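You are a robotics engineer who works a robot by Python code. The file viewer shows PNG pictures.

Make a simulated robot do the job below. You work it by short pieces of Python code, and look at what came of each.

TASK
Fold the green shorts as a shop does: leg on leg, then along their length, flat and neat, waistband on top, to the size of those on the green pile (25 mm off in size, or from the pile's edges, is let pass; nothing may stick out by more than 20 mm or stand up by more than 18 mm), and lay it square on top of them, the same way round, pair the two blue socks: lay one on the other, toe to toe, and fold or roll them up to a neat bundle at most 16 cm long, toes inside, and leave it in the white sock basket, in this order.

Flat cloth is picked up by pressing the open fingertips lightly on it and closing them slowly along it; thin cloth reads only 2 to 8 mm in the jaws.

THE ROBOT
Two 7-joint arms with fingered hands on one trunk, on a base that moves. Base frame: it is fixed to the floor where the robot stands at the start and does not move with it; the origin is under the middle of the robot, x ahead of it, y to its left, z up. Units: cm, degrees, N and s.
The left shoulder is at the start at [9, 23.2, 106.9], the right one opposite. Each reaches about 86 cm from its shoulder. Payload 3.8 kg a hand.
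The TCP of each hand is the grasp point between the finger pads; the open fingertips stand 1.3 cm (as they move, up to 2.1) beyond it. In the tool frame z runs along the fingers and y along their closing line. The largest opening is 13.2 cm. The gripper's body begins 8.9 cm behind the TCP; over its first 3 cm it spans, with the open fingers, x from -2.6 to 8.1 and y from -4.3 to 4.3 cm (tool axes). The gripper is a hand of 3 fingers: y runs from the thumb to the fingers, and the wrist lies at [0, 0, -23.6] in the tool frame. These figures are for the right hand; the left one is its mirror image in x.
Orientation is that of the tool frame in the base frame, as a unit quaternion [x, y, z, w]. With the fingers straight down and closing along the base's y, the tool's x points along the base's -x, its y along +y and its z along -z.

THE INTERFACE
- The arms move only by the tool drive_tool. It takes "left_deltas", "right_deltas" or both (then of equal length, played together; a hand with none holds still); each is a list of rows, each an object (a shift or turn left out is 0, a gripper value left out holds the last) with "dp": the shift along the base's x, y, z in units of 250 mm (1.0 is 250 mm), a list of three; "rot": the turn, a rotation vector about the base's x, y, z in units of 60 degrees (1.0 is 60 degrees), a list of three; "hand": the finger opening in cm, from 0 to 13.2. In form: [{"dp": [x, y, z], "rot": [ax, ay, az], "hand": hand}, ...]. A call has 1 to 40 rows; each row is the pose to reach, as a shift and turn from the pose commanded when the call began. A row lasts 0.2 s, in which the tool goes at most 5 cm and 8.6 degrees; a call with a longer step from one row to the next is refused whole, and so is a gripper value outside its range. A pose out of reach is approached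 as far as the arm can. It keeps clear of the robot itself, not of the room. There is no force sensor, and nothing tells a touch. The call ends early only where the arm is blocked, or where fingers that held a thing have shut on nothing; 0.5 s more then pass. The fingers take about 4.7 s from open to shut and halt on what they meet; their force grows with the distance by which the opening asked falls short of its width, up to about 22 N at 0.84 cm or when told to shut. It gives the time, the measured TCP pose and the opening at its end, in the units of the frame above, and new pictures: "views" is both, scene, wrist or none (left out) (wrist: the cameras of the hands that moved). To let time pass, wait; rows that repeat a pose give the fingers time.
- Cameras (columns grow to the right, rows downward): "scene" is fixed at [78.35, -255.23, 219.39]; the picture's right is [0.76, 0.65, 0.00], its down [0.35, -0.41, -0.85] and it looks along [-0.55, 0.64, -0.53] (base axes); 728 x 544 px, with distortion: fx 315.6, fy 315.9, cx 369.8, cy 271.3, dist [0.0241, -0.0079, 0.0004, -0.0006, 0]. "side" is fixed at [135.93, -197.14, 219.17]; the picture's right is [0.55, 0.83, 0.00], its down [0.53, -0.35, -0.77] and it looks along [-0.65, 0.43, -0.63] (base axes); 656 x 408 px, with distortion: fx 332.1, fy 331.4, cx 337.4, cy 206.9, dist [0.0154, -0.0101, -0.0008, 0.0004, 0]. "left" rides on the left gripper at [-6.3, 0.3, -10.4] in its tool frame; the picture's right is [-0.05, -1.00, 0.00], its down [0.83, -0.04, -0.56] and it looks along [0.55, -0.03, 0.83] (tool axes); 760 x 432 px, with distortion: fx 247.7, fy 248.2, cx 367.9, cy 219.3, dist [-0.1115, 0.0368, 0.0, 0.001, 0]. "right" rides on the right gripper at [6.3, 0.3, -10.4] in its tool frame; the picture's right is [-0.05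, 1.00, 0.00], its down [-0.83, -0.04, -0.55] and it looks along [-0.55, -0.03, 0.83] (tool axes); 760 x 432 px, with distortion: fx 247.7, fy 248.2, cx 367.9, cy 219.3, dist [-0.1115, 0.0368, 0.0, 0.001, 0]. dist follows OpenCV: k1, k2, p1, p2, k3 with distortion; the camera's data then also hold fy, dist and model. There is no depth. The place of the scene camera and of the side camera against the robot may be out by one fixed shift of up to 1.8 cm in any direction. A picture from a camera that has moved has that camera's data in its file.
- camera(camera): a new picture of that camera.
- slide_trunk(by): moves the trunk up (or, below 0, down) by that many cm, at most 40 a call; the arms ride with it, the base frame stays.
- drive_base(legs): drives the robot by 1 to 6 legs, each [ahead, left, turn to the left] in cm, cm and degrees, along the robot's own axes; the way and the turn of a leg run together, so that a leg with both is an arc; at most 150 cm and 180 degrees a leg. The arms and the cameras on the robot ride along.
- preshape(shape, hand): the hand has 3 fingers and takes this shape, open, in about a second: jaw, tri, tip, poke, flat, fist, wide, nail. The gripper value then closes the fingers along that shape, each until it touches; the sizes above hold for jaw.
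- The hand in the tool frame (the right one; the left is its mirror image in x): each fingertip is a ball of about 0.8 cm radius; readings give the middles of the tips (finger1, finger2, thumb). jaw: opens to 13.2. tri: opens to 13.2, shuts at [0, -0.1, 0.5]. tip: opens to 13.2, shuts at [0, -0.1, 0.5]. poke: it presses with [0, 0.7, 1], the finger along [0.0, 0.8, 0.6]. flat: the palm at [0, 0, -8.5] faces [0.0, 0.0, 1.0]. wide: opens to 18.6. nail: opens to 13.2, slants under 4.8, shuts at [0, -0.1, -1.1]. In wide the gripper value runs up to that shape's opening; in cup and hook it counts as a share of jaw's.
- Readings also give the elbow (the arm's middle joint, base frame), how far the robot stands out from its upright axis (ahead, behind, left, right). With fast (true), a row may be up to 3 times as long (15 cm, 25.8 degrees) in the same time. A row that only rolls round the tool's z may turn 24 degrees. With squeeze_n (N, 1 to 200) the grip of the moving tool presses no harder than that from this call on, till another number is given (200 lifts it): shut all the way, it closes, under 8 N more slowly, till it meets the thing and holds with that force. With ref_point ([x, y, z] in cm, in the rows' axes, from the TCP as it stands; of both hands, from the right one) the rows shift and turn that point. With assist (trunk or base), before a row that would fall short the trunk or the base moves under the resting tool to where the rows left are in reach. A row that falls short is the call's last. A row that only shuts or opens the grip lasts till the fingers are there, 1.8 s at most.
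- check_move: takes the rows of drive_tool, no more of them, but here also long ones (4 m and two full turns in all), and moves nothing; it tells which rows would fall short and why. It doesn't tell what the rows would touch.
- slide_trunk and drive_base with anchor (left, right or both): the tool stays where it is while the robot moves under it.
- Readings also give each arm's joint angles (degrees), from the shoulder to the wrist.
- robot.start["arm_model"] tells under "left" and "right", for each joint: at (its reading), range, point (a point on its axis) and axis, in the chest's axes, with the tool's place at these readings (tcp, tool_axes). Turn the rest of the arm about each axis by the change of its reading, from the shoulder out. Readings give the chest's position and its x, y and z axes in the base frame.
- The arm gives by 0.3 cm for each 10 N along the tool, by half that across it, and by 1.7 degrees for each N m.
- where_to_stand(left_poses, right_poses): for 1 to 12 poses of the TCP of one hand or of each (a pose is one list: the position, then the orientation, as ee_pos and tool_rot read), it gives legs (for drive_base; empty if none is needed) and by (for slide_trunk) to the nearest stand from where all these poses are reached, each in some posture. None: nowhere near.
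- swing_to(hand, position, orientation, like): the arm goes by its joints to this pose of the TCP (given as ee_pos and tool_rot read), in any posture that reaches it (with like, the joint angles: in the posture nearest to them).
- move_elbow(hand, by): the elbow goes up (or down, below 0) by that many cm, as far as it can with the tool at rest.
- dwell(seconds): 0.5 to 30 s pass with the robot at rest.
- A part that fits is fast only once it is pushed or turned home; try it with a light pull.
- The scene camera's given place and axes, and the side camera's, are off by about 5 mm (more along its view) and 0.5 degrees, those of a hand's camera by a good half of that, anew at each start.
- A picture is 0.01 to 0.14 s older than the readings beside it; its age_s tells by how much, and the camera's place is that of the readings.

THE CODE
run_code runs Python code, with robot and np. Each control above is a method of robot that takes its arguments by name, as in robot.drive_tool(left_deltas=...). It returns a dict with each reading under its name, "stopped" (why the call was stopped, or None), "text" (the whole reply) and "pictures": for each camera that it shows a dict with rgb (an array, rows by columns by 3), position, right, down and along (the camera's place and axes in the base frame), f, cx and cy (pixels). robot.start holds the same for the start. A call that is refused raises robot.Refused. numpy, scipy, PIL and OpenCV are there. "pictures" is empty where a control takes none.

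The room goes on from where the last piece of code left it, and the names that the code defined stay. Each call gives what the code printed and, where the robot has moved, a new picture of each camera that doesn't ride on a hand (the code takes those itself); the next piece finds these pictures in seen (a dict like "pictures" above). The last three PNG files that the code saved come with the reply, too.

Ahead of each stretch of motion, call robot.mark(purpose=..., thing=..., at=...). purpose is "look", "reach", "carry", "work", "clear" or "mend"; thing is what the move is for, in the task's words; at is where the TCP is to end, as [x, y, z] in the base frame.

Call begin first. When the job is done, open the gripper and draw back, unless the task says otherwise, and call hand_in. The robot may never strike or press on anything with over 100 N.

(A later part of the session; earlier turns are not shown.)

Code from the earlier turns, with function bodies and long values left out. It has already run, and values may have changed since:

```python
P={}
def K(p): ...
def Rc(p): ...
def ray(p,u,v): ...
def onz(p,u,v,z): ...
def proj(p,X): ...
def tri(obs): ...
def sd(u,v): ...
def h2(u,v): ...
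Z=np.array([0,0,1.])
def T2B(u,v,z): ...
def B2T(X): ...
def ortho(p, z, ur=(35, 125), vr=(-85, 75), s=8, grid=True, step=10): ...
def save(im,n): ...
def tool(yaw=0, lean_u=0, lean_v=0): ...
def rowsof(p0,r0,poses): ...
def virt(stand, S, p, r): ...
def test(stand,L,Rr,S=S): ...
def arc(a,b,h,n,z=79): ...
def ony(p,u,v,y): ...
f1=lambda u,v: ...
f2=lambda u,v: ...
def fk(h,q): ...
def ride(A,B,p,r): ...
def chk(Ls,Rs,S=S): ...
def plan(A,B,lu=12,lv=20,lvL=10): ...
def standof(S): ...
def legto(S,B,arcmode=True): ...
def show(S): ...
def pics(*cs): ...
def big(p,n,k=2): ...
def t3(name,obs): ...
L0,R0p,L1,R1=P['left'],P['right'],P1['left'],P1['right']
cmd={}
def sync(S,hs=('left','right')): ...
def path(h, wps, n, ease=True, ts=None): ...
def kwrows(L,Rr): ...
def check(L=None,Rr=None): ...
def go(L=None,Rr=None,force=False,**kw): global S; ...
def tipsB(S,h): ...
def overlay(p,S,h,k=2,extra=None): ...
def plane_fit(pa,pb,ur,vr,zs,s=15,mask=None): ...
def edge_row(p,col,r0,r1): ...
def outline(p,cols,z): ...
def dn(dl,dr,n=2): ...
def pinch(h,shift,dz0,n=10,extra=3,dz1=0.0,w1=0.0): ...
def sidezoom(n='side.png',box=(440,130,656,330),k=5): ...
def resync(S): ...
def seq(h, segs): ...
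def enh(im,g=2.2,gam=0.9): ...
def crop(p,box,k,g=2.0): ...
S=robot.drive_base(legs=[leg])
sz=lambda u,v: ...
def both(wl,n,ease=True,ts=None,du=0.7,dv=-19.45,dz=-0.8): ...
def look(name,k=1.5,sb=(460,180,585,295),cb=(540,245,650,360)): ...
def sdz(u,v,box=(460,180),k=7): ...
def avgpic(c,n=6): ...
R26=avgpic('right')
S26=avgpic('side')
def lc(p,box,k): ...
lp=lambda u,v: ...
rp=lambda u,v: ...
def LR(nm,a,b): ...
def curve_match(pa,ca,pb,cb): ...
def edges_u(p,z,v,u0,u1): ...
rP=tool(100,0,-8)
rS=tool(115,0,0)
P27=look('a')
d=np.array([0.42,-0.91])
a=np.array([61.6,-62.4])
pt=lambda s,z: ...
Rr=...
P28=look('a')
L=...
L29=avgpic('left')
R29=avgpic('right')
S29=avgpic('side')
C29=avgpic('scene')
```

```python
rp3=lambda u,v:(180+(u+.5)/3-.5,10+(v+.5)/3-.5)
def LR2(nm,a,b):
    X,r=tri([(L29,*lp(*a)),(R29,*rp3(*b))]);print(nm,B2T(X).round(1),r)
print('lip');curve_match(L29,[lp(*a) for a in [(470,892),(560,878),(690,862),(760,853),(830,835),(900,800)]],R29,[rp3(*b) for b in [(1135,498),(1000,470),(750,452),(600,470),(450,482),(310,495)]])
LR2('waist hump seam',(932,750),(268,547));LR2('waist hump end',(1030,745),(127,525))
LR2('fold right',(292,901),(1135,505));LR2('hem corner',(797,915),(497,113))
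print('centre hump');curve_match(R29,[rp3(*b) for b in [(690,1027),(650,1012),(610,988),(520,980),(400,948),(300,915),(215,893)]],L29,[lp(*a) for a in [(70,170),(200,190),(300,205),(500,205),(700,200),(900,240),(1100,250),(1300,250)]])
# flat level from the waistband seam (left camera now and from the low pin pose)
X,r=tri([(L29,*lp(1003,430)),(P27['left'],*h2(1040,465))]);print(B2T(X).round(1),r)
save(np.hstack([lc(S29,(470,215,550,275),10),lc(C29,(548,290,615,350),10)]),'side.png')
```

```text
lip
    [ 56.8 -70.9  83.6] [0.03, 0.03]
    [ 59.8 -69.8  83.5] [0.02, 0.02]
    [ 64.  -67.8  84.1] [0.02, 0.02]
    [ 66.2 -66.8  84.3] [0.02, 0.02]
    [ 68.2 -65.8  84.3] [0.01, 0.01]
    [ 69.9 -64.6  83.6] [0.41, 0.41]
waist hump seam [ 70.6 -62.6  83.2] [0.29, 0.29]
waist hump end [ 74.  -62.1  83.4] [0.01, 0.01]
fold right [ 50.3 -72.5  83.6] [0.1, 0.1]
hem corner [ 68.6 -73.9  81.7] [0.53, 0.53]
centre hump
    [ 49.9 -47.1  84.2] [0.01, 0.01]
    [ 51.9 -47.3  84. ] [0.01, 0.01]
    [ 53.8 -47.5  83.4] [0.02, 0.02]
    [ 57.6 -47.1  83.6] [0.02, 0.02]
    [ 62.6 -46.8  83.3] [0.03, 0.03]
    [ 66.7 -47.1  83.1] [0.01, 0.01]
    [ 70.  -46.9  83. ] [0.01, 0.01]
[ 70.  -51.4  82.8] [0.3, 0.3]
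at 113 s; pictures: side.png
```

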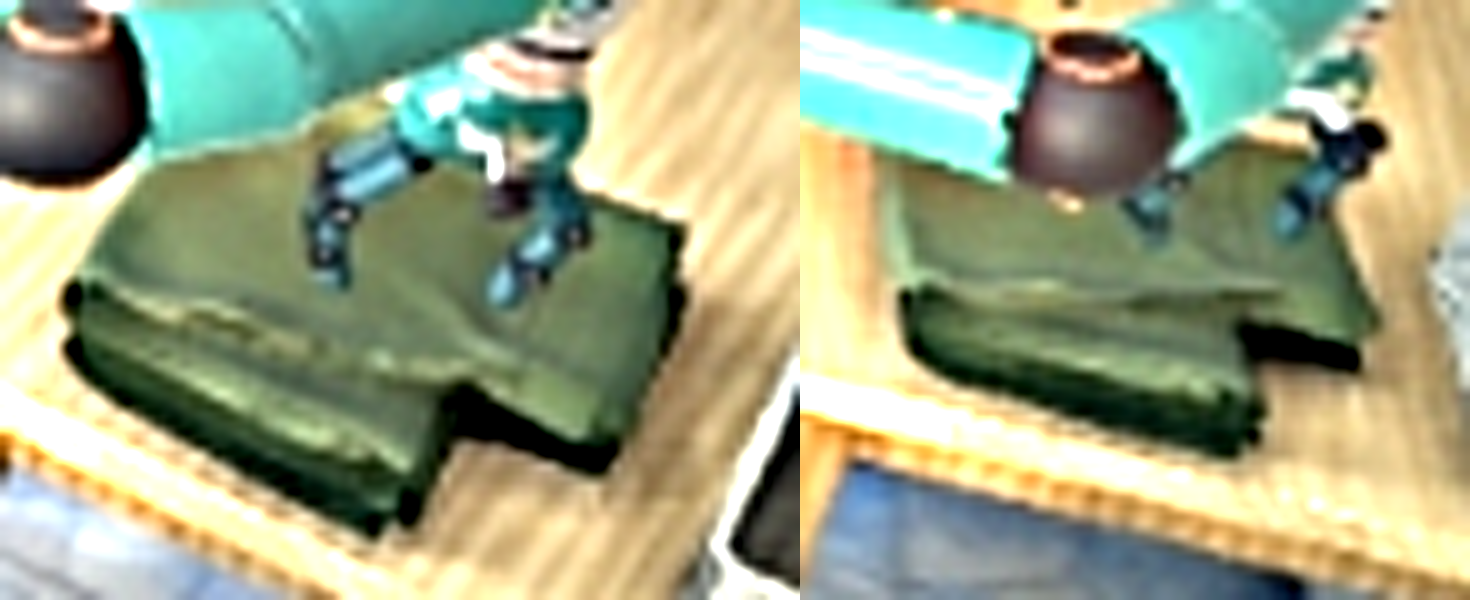

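```python
robot.mark(purpose='work',thing='green shorts',at=T2B(66.6,-67.4,83).tolist())
rL=tool(93)
a=np.array([66.1,-66.2]);pt=lambda s,z:T2B(*(a+d*s),z)
L=seq('left',[([(T2B(52.6,-47.7,88),rL,2.6),(T2B(52.2,-47.8,86),rL,None)],9,True),([(T2B(52.2,-47.8,83.75),rL,None)],6,True)])
Rr=seq('right',[([(pt(-1.3,87),rS,3.2),(pt(-1.3,85.3),rS,None)],9,True),([(pt(0.2,83.9),rS,None),(pt(1.2,83.0),rS,None)],6,True)])
print(check(L,Rr));go(L,Rr)
P30=look('a')
```

```text
every row is in reach
t 116.6 stopped None stand (np.float64(7.78), np.float64(-57.54), np.float64(3.7)) chest [28.33, -51.34, 105.02]
left [ 52.19 -47.94  83.91] w 2.74 tipsT [[50.13, -46.88, 83.4], [50.19, -49.24, 83.43], [54.42, -47.78, 83.49]] 
    tips [[-1.16, 2.01, 0.51], [1.2, 2.07, 0.48], [-0.04, -2.23, 0.42]] q [130.2, 55.4, -94.3, 113.6, -78.0, 74.2, 82.2] elbow [ 44.1 -20.2 115. ]
right [ 66.5  -67.35  83.08] w 3.27 tipsT [[64.83, -69.47, 82.61], [63.8, -67.38, 82.54], [68.72, -66.29, 82.73]] 
    tips [[1.21, 2.41, 0.48], [-1.12, 2.46, 0.55], [-0.02, -2.46, 0.34]] q [112.4, 54.4, -74.9, 86.0, 93.2, -89.1, -144.8] elbow [ 49.3 -91.6 107.1]
left meas-cmd [-0.01 -0.14  0.16] rot [ 0.16 -0.02 -0.08]
right meas-cmd [-0.1  -0.06  0.08] rot [-0.17  0.15  0.13]
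at 117 s; pictures: scene, side, right.png, left.png, side.png
```

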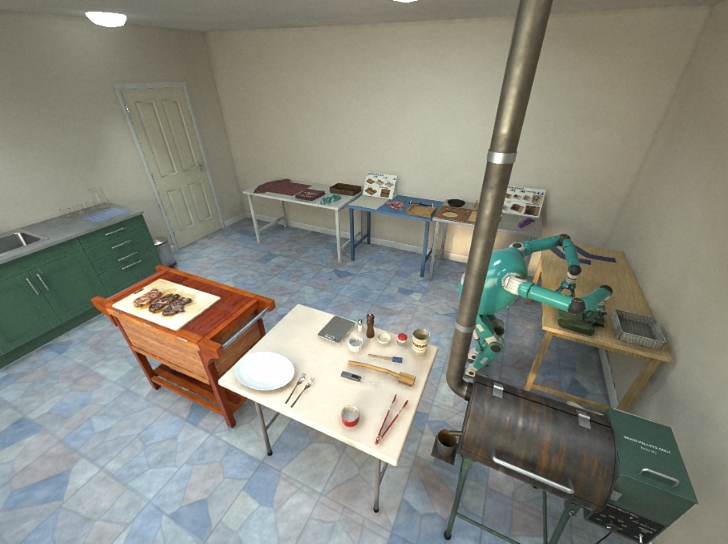

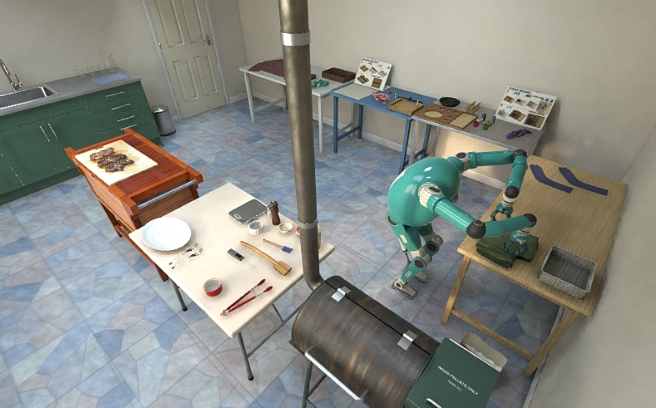

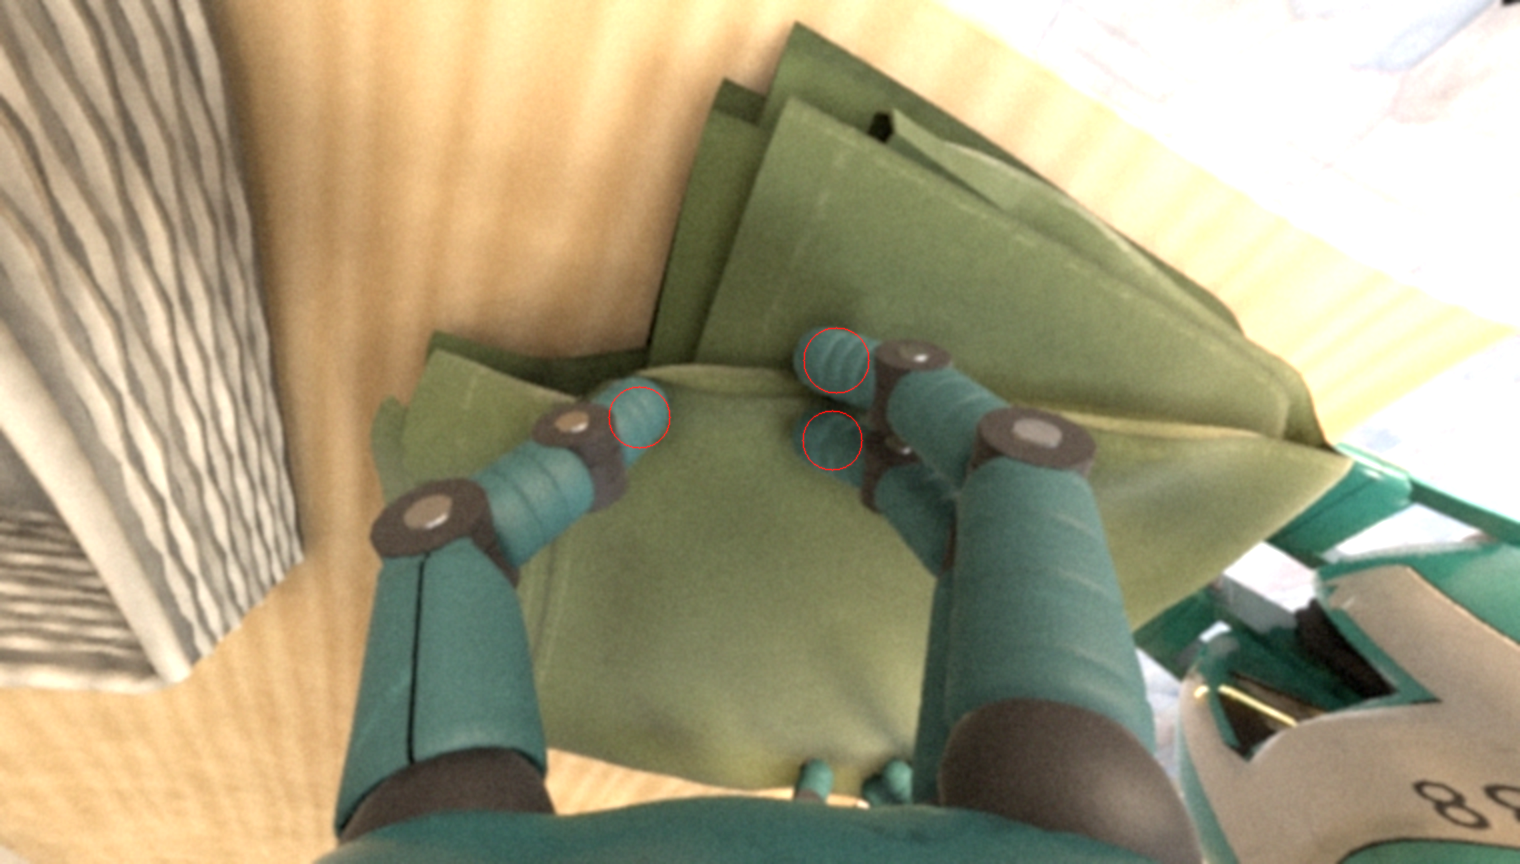

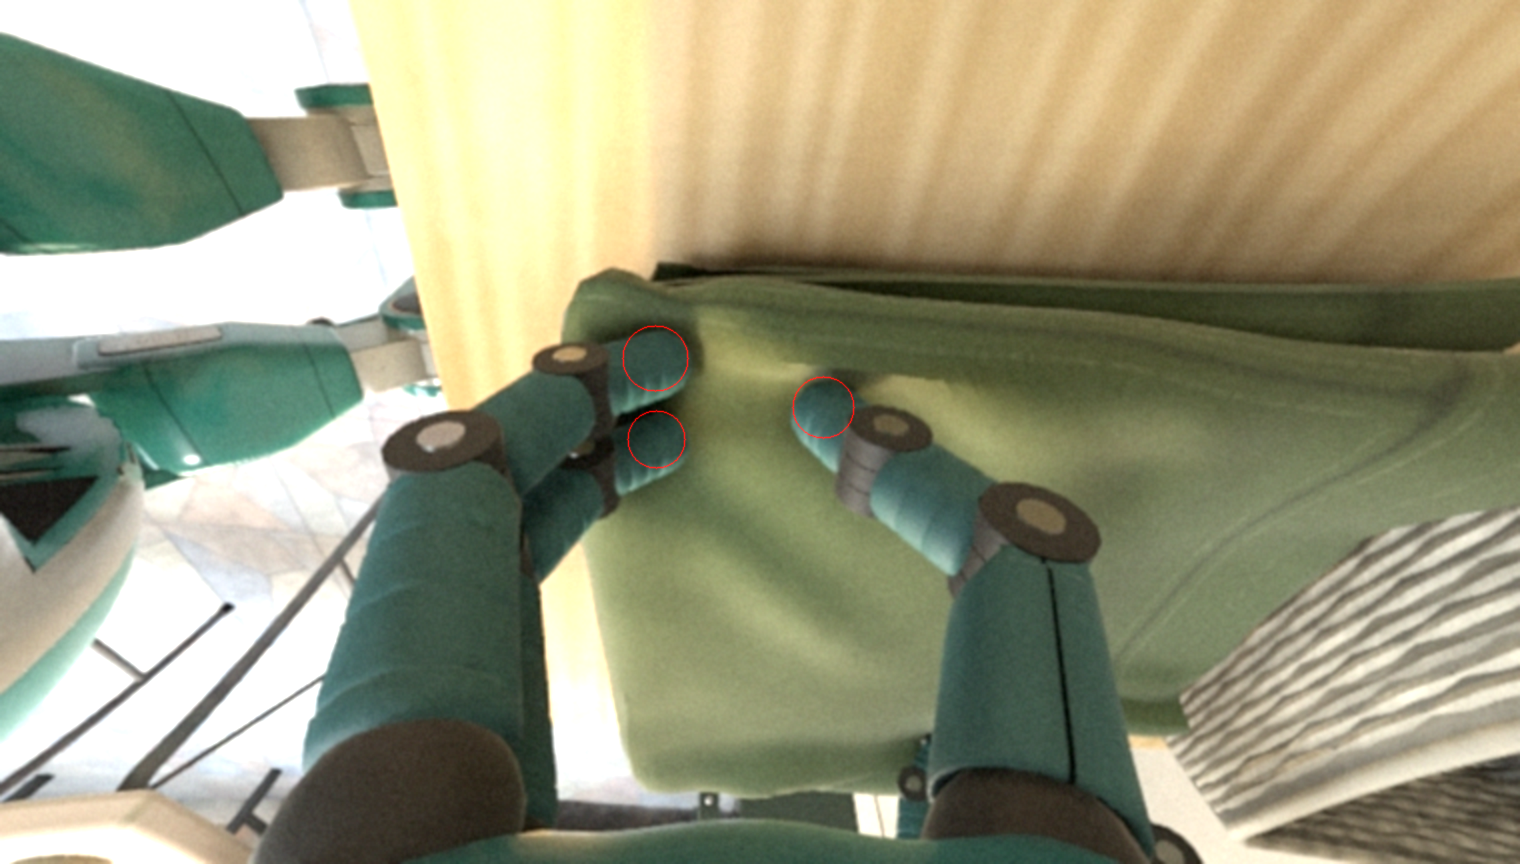

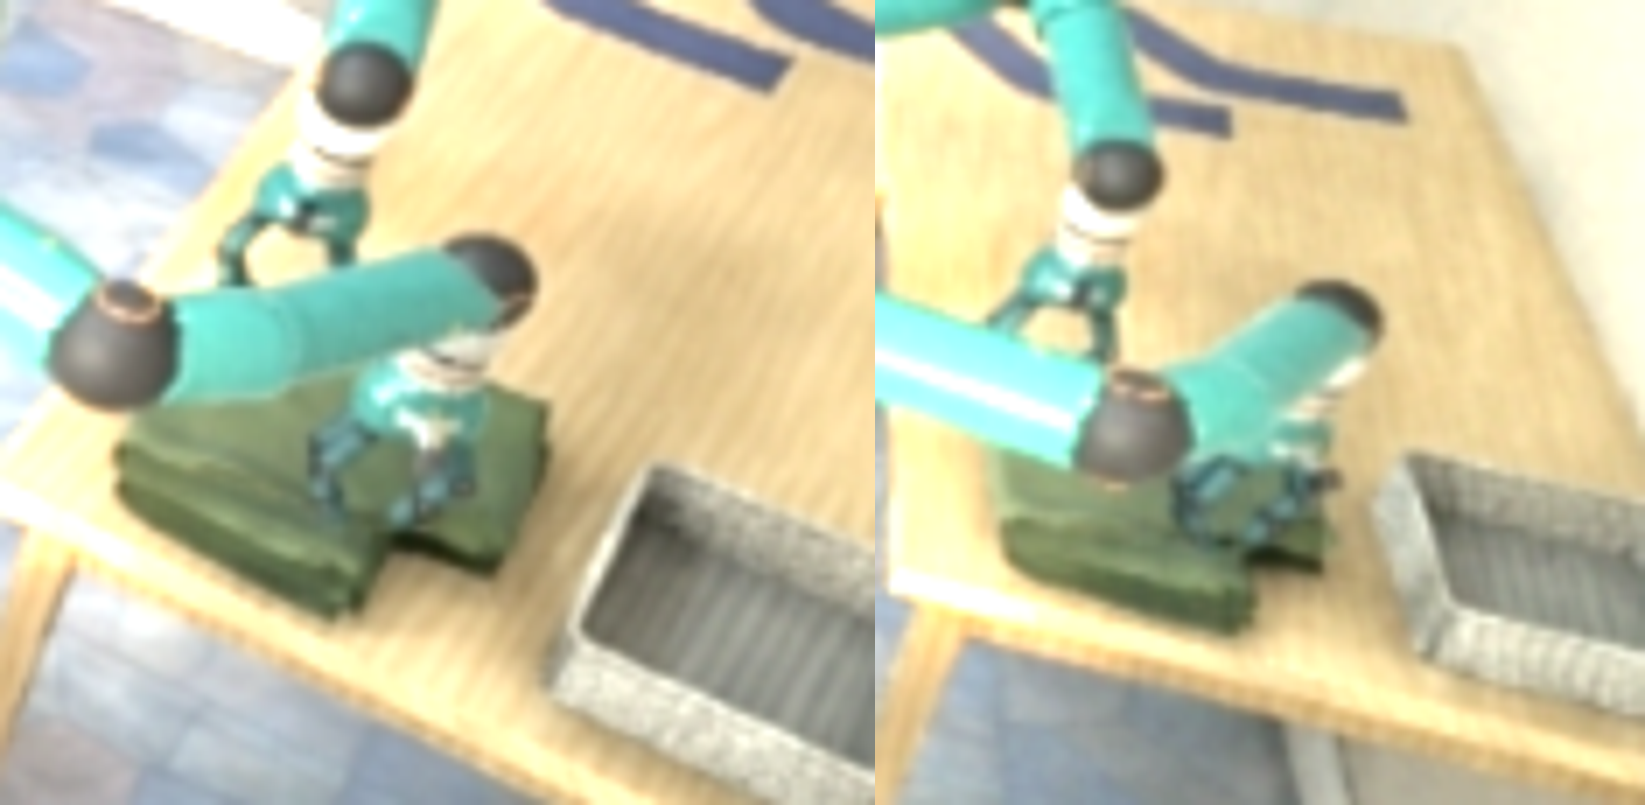

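```python
robot.mark(purpose='clear',thing='green shorts',at=T2B(62,-69,93.3).tolist())
L=path('left',[(T2B(52.4,-47.8,87),rL,None),(T2B(60,-47,94),tool(93),5.0)],10)
Rr=path('right',[(pt(1.4,86.3),rS,None),(T2B(62,-69,93.3),tool(93),5.0)],10)
go(L,Rr)
L31=avgpic('left');R31=avgpic('right');S31=avgpic('side');C31=avgpic('scene')
save(lc(L31,(210,90,560,340),4),'left.png');save(lc(R31,(220,40,550,330),4),'right.png')
save(np.hstack([enh(ortho(L31,82.8,(42,82),(-80,-38),13,step=5),1.5),enh(ortho(R31,82,(42,82),(-80,-38),13,step=5),1.5),enh(ortho(S31,82,(42,82),(-80,-38),13,step=5),2)]),'o1.png')
```

```text
t 119.3 stopped None stand (np.float64(7.79), np.float64(-57.54), np.float64(3.7)) chest [28.36, -51.34, 105.03]
left [ 59.99 -47.02  94.04] w 4.9 tipsT [[56.68, -45.99, 93.47], [56.8, -48.34, 93.58], [63.4, -46.83, 93.6]] 
    tips [[-1.19, 3.25, 0.58], [1.16, 3.25, 0.47], [-0.01, -3.42, 0.43]] q [136.3, 53.4, -89.5, 91.7, -68.2, 87.1, 65.1] elbow [ 43.7 -21.9 118.1]
right [ 61.98 -69.05  93.33] w 5.02 tipsT [[58.86, -70.46, 92.78], [58.63, -68.01, 92.76], [65.4, -68.82, 92.89]] 
    tips [[1.23, 3.2, 0.55], [-1.23, 3.29, 0.56], [-0.04, -3.43, 0.45]] q [120.8, 62.6, -70.9, 96.4, 101.9, -97.6, -117.4] elbow [ 47.2 -94.6 112.5]
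left meas-cmd [-0.01 -0.02  0.04] rot [ 0.02  0.16 -0.08]
right meas-cmd [-0.02 -0.05  0.03] rot [-0.18 -0.14  0.24]
at 119 s; pictures: scene, side, left.png, right.png, o1.png
```

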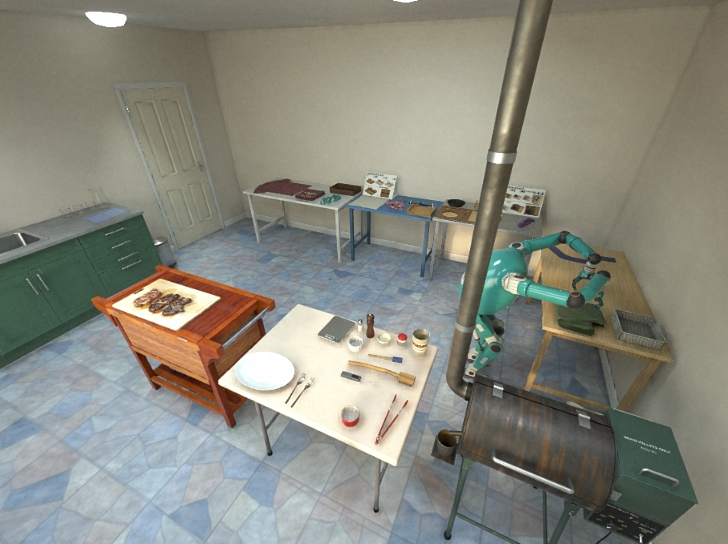

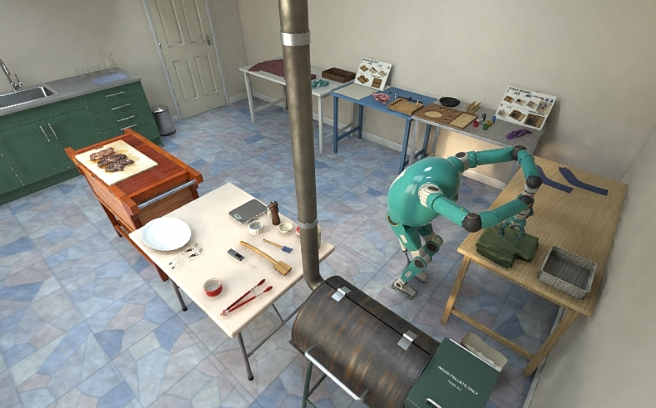

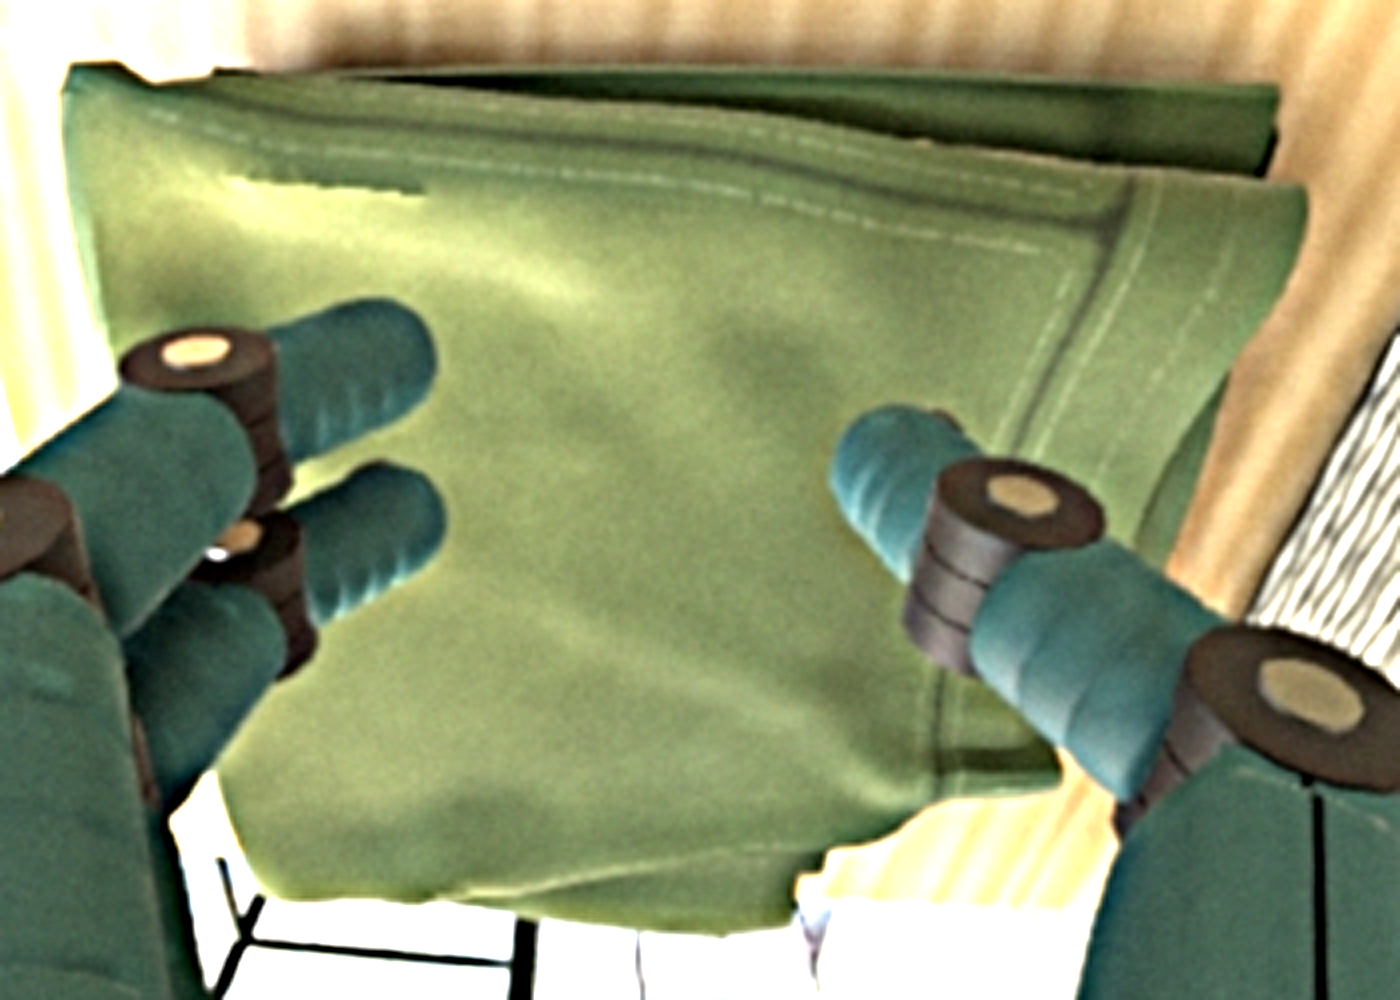

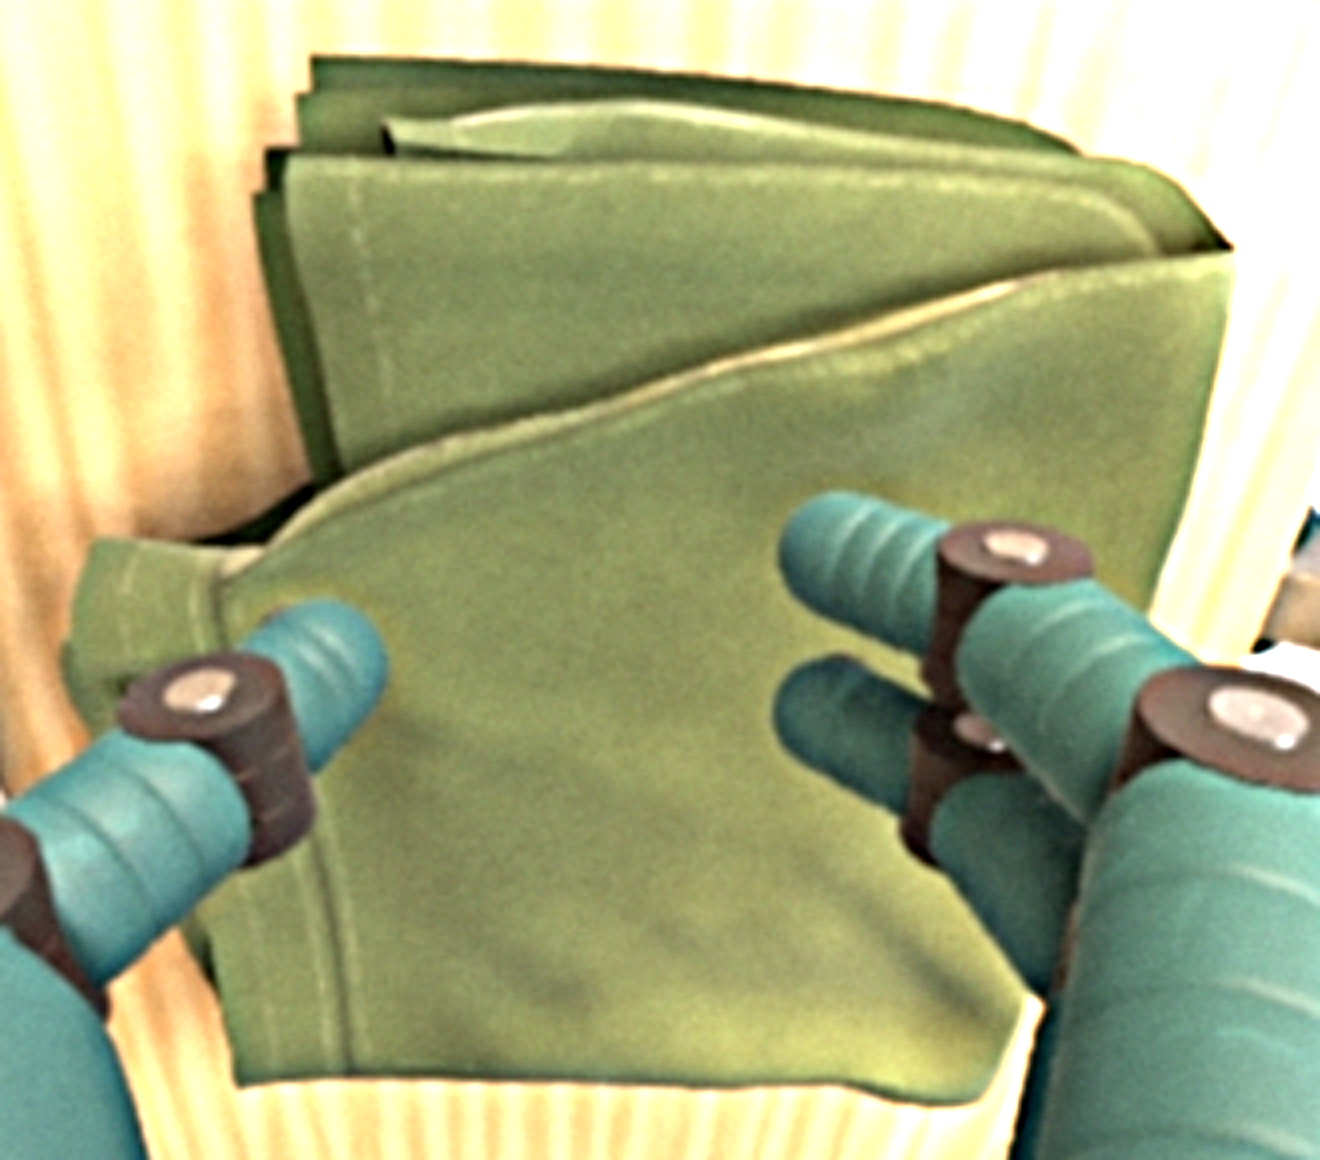

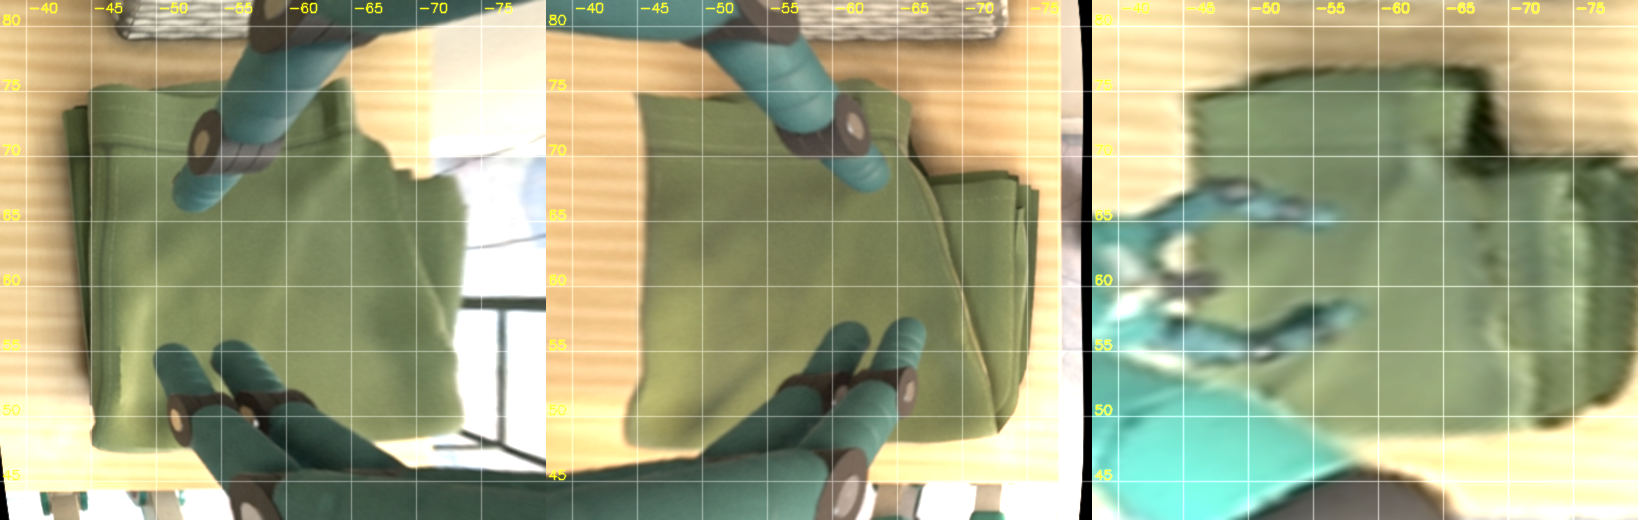

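```python
def LR3(nm,a,b):
    X,r=tri([(L31,*lp(*a)),(R31,*rp(*b))]);print(nm,B2T(X).round(1),r)
print('seam');curve_match(L31,[lp(*a) for a in [(400,900),(470,895),(560,882),(690,855),(770,847),(850,843),(910,820)]],R31,[rp(*b) for b in [(1228,255),(1050,280),(850,345),(700,382),(560,430),(420,470),(320,520),(235,580)]])
LR3('waist left corner',(1305,192),(240,1083));LR3('fold right',(292,898),(1228,262));LR3('hem corner',(797,918),(288,160))
LR3('waist outer',(1057,785),(92,560))
print('centre hump');curve_match(R31,[rp(*b) for b in [(955,1105),(900,1100),(840,1086),(700,1084),(500,1078),(350,1073)]],L31,[lp(*a) for a in [(70,170),(200,180),(300,190),(500,205),(700,210),(900,240),(1100,260),(1300,260)]])
for nm,p,f,uv,z in [('fold',L31,lp,(66,130),83.3),('fold',L31,lp,(80,260),83.3),('fold',R31,rp,(1150,600),82.5),('fold',R31,rp,(1228,262),82.5),('waist end',R31,rp,(65,660),82),('waist end',L31,lp,(1305,200),83),('left edge far',L31,lp,(1280,182),82.3),('pile far left',L31,lp,(1278,88),80.6),('right edge',R31,rp,(640,101),81.5),('pile right',R31,rp,(315,57),78.7)]:
    t=B2T(onz(p,*f(*uv),z));print(nm,t.round(1),'pile frame',round(t[0]+0.056*(t[1]+46),1),round(t[1]-0.056*(t[0]-48.3),1))
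```

```text
seam
    [ 54.2 -71.8  83.5] [0.03, 0.03]
    [ 56.7 -71.   83.7] [0.0, 0.0]
    [ 59.8 -70.1  83.5] [0.02, 0.02]
    [ 64.1 -68.5  83.2] [0.02, 0.02]
    [ 66.7 -67.6  83.3] [0.0, 0.0]
    [ 69.1 -66.4  84. ] [0.0, 0.0]
    [ 70.6 -65.5  83.5] [0.4, 0.4]
waist left corner [ 75.1 -45.   82.1] [0.39, 0.39]
fold right [ 50.  -72.7  83.4] [0.29, 0.29]
hem corner [ 68.7 -74.   81.6] [0.5, 0.5]
waist outer [ 75.5 -65.1  81.7] [0.97, 0.97]
centre hump
    [ 49.9 -47.   84. ] [0.0, 0.0]
    [ 51.7 -47.   83.8] [0.01, 0.01]
    [ 53.7 -47.2  83.4] [0.0, 0.0]
    [ 58.4 -47.1  83.2] [0.02, 0.02]
    [ 65.  -47.1  82.9] [0.04, 0.04]
    [ 70.2 -47.   82.8] [0.01, 0.01]
fold [ 47.7 -46.3  83.3] pile frame 47.7 -46.3
fold [ 47.5 -49.2  83.3] pile frame 47.3 -49.2
fold [ 48.4 -64.8  82.5] pile frame 47.4 -64.8
fold [ 49.  -72.5  82.5] pile frame 47.5 -72.6
waist end [ 75.8 -62.7  82. ] pile frame 74.8 -64.2
waist end [ 75. -45.  83.] pile frame 75.0 -46.5
left edge far [ 74.7 -44.8  82.3] pile frame 74.8 -46.3
pile far left [ 74.8 -43.   80.6] pile frame 75.0 -44.5
right edge [ 61.1 -75.   81.5] pile frame 59.5 -75.8
pile right [ 68.1 -75.9  78.7] pile frame 66.4 -77.1
at 119 s; pictures: none, as the robot has not moved
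```

```python
for uv in [(505,190),(490,300),(478,400)]:
    print('neighbour edge',[B2T(onz(L1,*h2(*uv),z)).round(1).tolist() for z in (73,77)])
t3('neigh corner',[(L1,507,190),(L0,303,352)])
X,r=tri([(P['side'],552,98),(P['scene'],547,192)]);print('board top right',B2T(X).round(0),r)
def bluemask(im):
    x=im.astype(int);return ((x[...,2]>x[...,1]+6)&(x[...,2]>x[...,0]-2)).astype(np.uint8)
im=ortho(R1,77.6,(40,104),(15,66),16,step=5);save(np.hstack([im,ortho(avgpic('side'),77.3,(40,104),(15,66),16,step=5)]),'o1.png')
```

```text
neighbour edge [[35.5, 59.3, 73.0], [36.6, 57.9, 77.0]]
neighbour edge [[25.7, 59.0, 73.0], [27.7, 57.6, 77.0]]
neighbour edge [[14.7, 58.6, 73.0], [17.7, 57.2, 77.0]]
neigh corner [38.41 55.76 82.41] [0.37, 0.37]
board top right [ 37.  85. 118.] [0.58, 0.58]
at 119 s; pictures: o1.png
```

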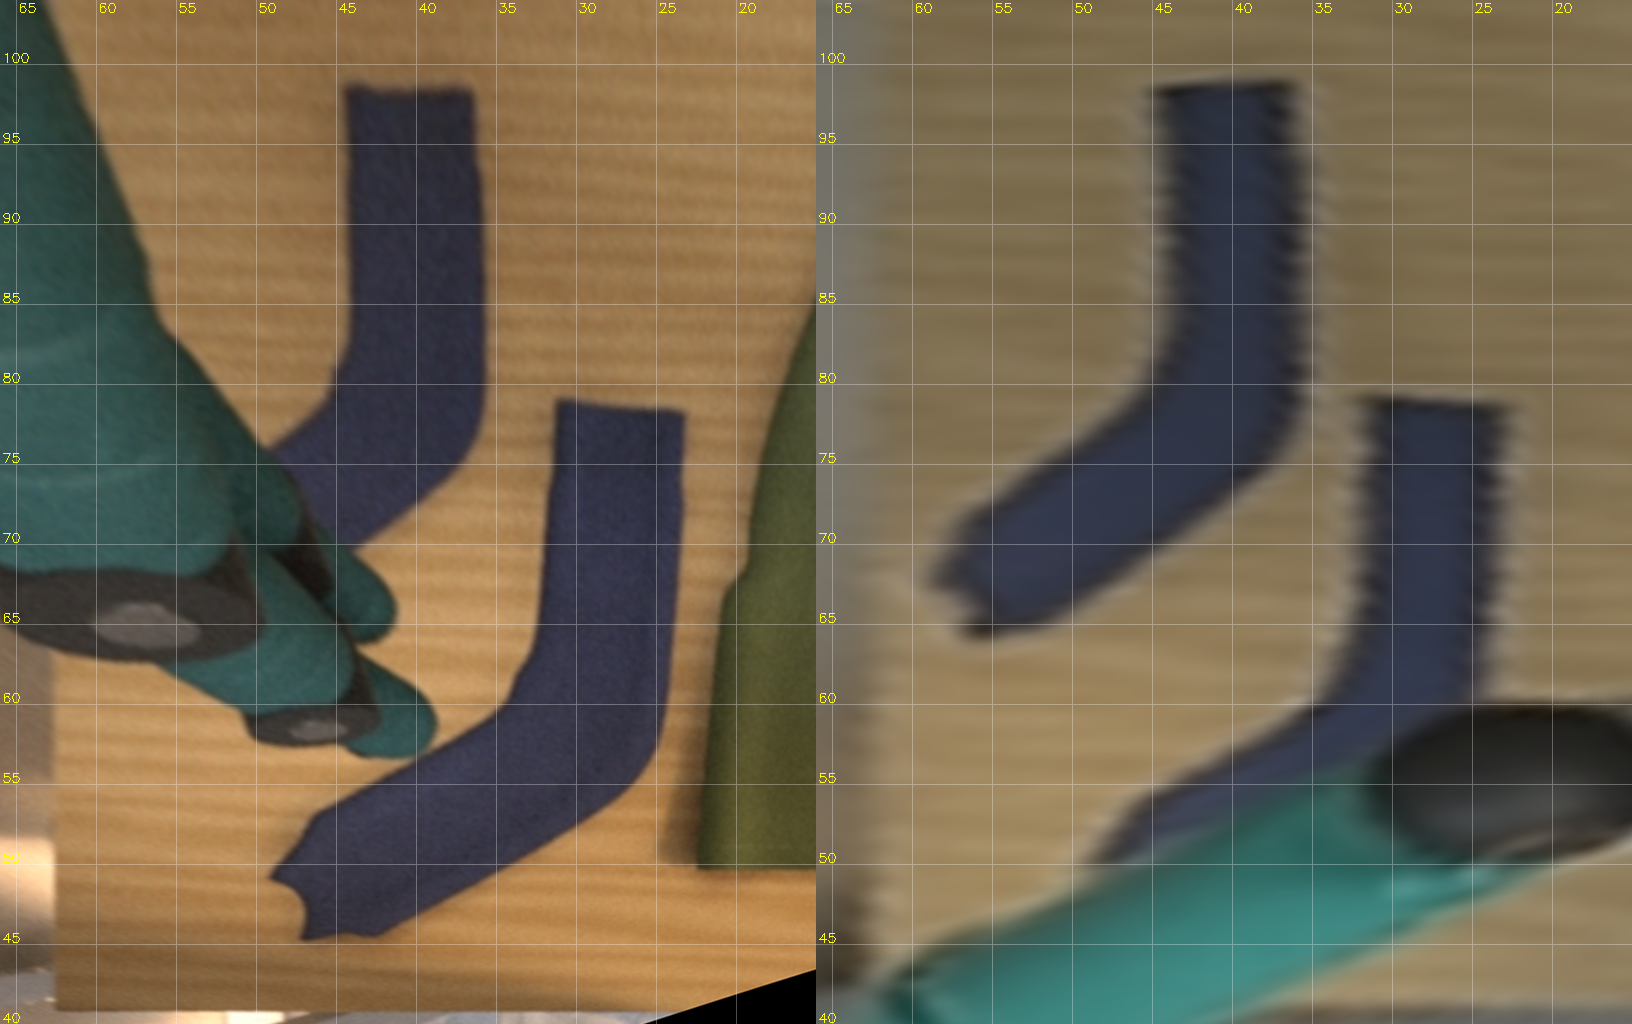

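```python
import inspect
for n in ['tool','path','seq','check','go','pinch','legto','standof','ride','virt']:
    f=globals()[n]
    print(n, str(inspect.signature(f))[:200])
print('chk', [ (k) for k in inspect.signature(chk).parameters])
P=pics('scene','side')
print(type(P))
o=ortho(P['side'],78.2,ur=(35,115),vr=(-85,75),s=7)
print(type(o))
save(o,'o_side.png')
o=ortho(P['scene'],78.2,ur=(35,115),vr=(-85,75),s=7)
save(o,'o_scene.png')
big(P['scene'],'scene.png',2)
```

```text
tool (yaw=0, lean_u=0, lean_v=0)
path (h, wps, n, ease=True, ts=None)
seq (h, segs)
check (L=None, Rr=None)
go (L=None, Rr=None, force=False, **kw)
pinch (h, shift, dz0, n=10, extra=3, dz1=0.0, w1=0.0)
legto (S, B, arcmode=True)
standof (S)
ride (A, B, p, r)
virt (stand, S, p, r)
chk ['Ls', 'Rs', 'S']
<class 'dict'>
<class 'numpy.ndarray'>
at 119 s; pictures: o_side.png, o_scene.png, scene.png
```

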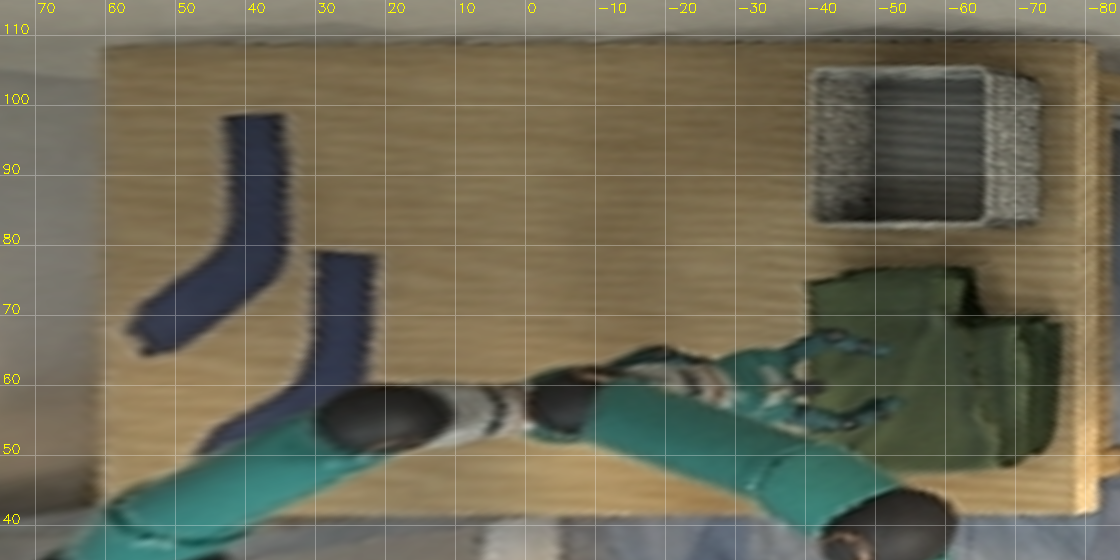

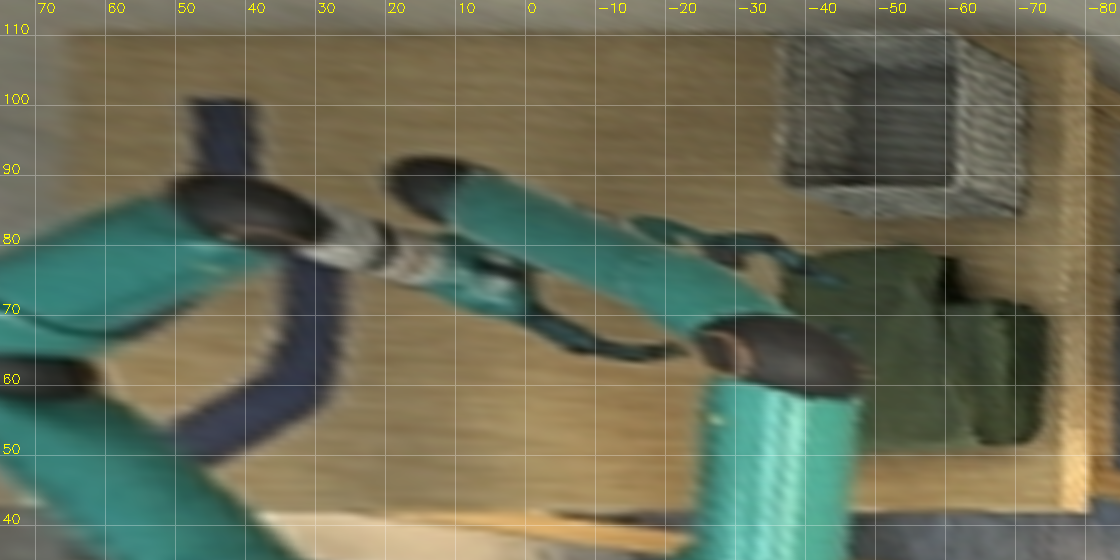

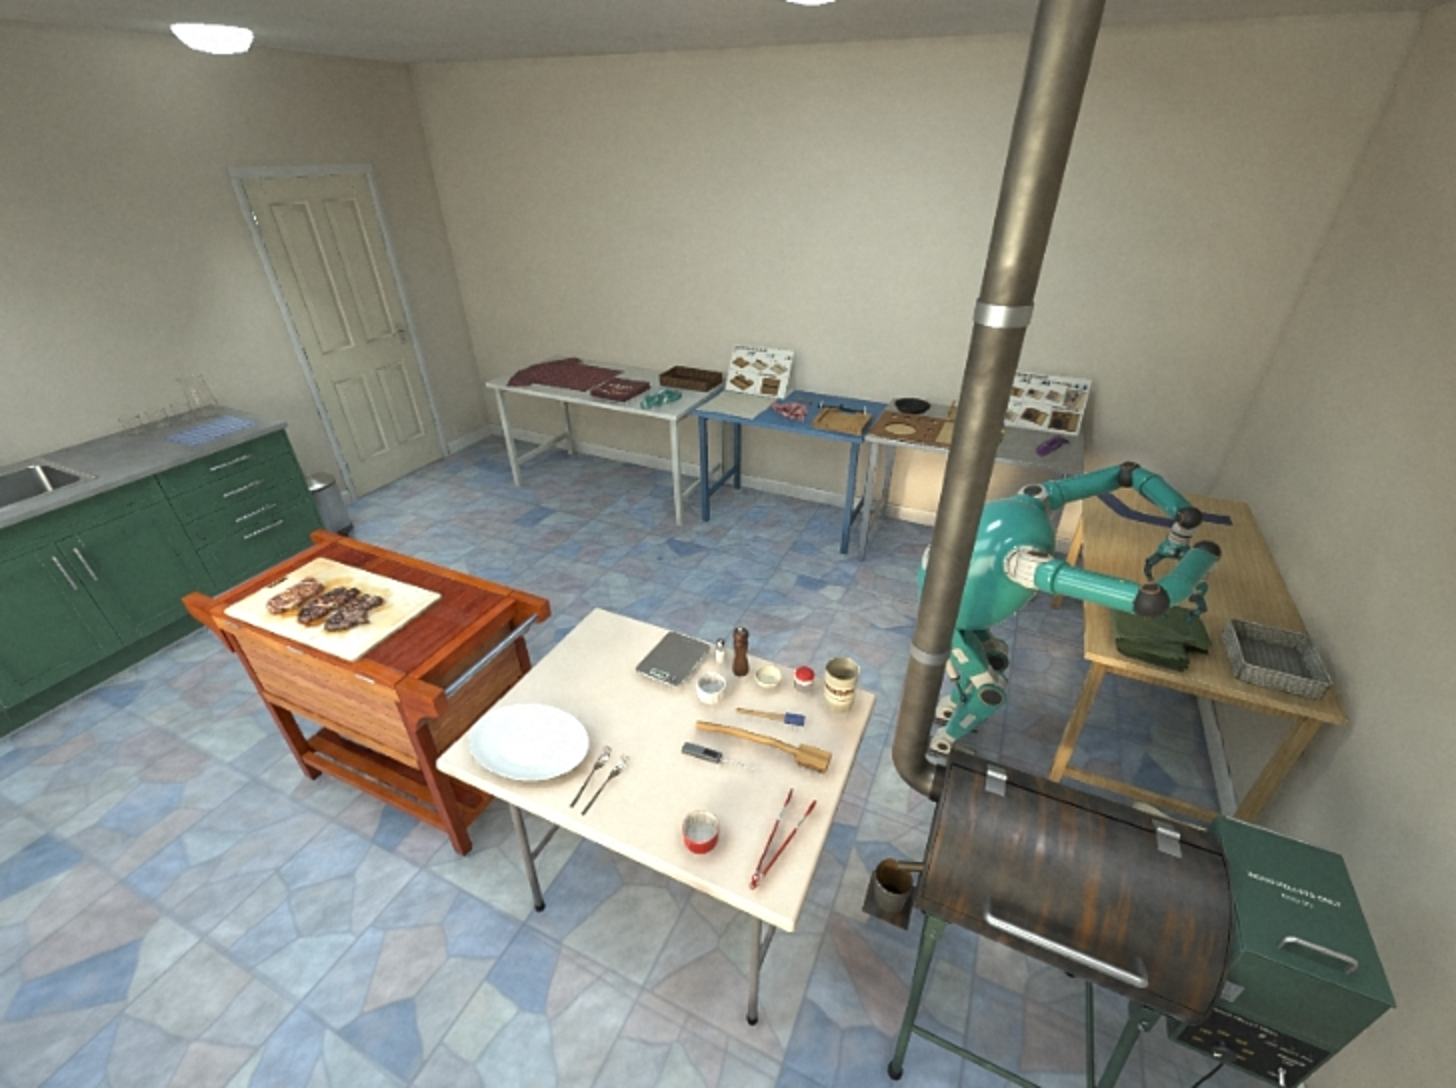

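```python
def T(u,v,z): return np.array(T2B(u,v,z))
st=(22,29,30)
for st in [(22,29,25),(22,29,30),(22,29,35),(20,29,35)]:
    for yawR,lean in [(90,0),(20,0),(20,10)]:
        Ls=[virt(st,S,T(67,55.5,92),tool(30)),virt(st,S,T(67,55.5,79.5),tool(30))]
        Rs=[virt(st,S,T(92,38,92),tool(yawR,lean)),virt(st,S,T(96.5,40.5,79),tool(yawR,lean))]
        r=chk(Ls,Rs,S)
        print(st,yawR,lean,str(r)[:400] if r is not None else '')
```

```text
(22, 29, 25) 90 0 right hand would fall short: row 2 (row 2: the arm is stretched; short by 1.1 cm and 0.0 degrees; the last pose is in reach with the trunk moved by -5.0 cm; with assist the robot looks for a place from which the rows are in reach)
(22, 29, 25) 20 0 right hand would fall short: row 2 (row 2: the arm is stretched; short by 0.6 cm and 0.0 degrees; the last pose is in reach with the trunk moved by -5.0 cm; with assist the robot looks for a place from which the rows are in reach)
(22, 29, 25) 20 10 every row is in reach
(22, 29, 30) 90 0 every row is in reach
(22, 29, 30) 20 0 every row is in reach
(22, 29, 30) 20 10 every row is in reach
(22, 29, 35) 90 0 every row is in reach
(22, 29, 35) 20 0 every row is in reach
(22, 29, 35) 20 10 every row is in reach
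(20, 29, 35) 90 0 every row is in reach
(20, 29, 35) 20 0 every row is in reach
(20, 29, 35) 20 10 every row is in reach
at 119 s; pictures: scene, side
```

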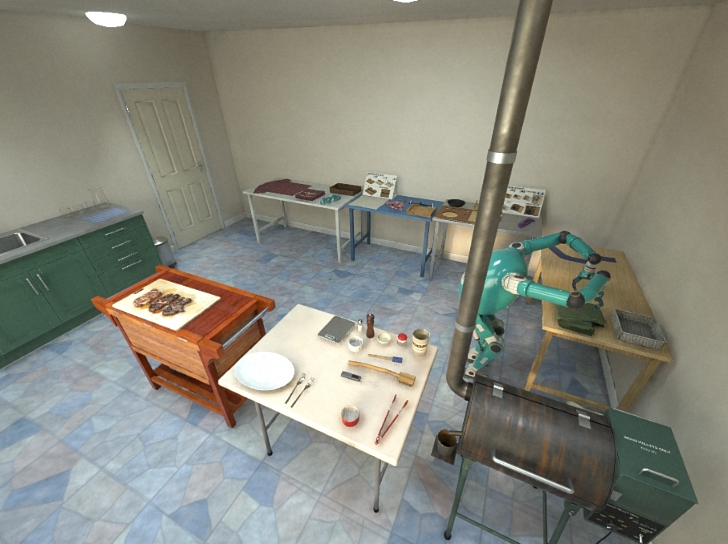

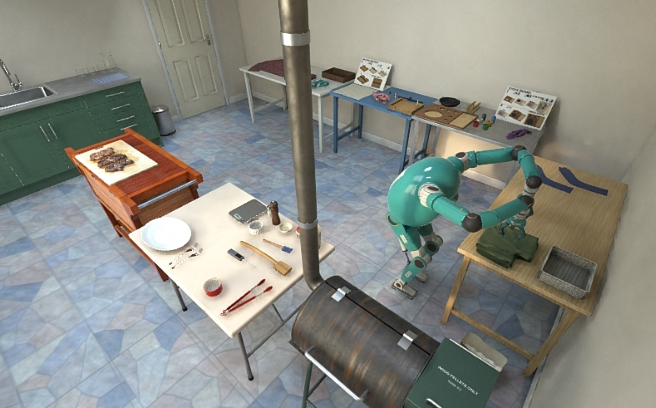

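```python
import cv2
def annot(p,box,k,rings):
    im=cv2.resize(np.ascontiguousarray(p['rgb'][box[1]:box[3],box[0]:box[2]]),None,fx=k,fy=k,interpolation=cv2.INTER_CUBIC)
    for pts,col in rings:
        q=[]
        for X in pts:
            a=np.array(proj(p,X)).ravel()[:2]
            q.append(((a[0]-box[0]+0.5)*k,(a[1]-box[1]+0.5)*k))
        cv2.polylines(im,[np.int32(q)],False,col,1,cv2.LINE_AA)
    return im
x0,y0,h0=S['robot x, y, heading']
def ring(z,a,b,cx=0):
    t=np.radians(np.arange(0,361,10)); h=np.radians(h0)
    lx=cx+a*np.cos(t); ly=b*np.sin(t)
    return np.c_[x0+lx*np.cos(h)-ly*np.sin(h),y0+lx*np.sin(h)+ly*np.cos(h),np.full(len(t),z)]
pa=avgpic('side'); pb=avgpic('scene')
print(type(pa))
rings=[(ring(78,12,20),(255,0,0)),(ring(45,25,22),(255,255,0)),(ring(0,20,22),(0,255,0))]
save(annot(pa,(360,70,640,330),4,rings),'a.png')
save(annot(pb,(430,170,680,420),4,rings),'b.png')
```

```text
<class 'dict'>
at 119 s; pictures: a.png, b.png
```

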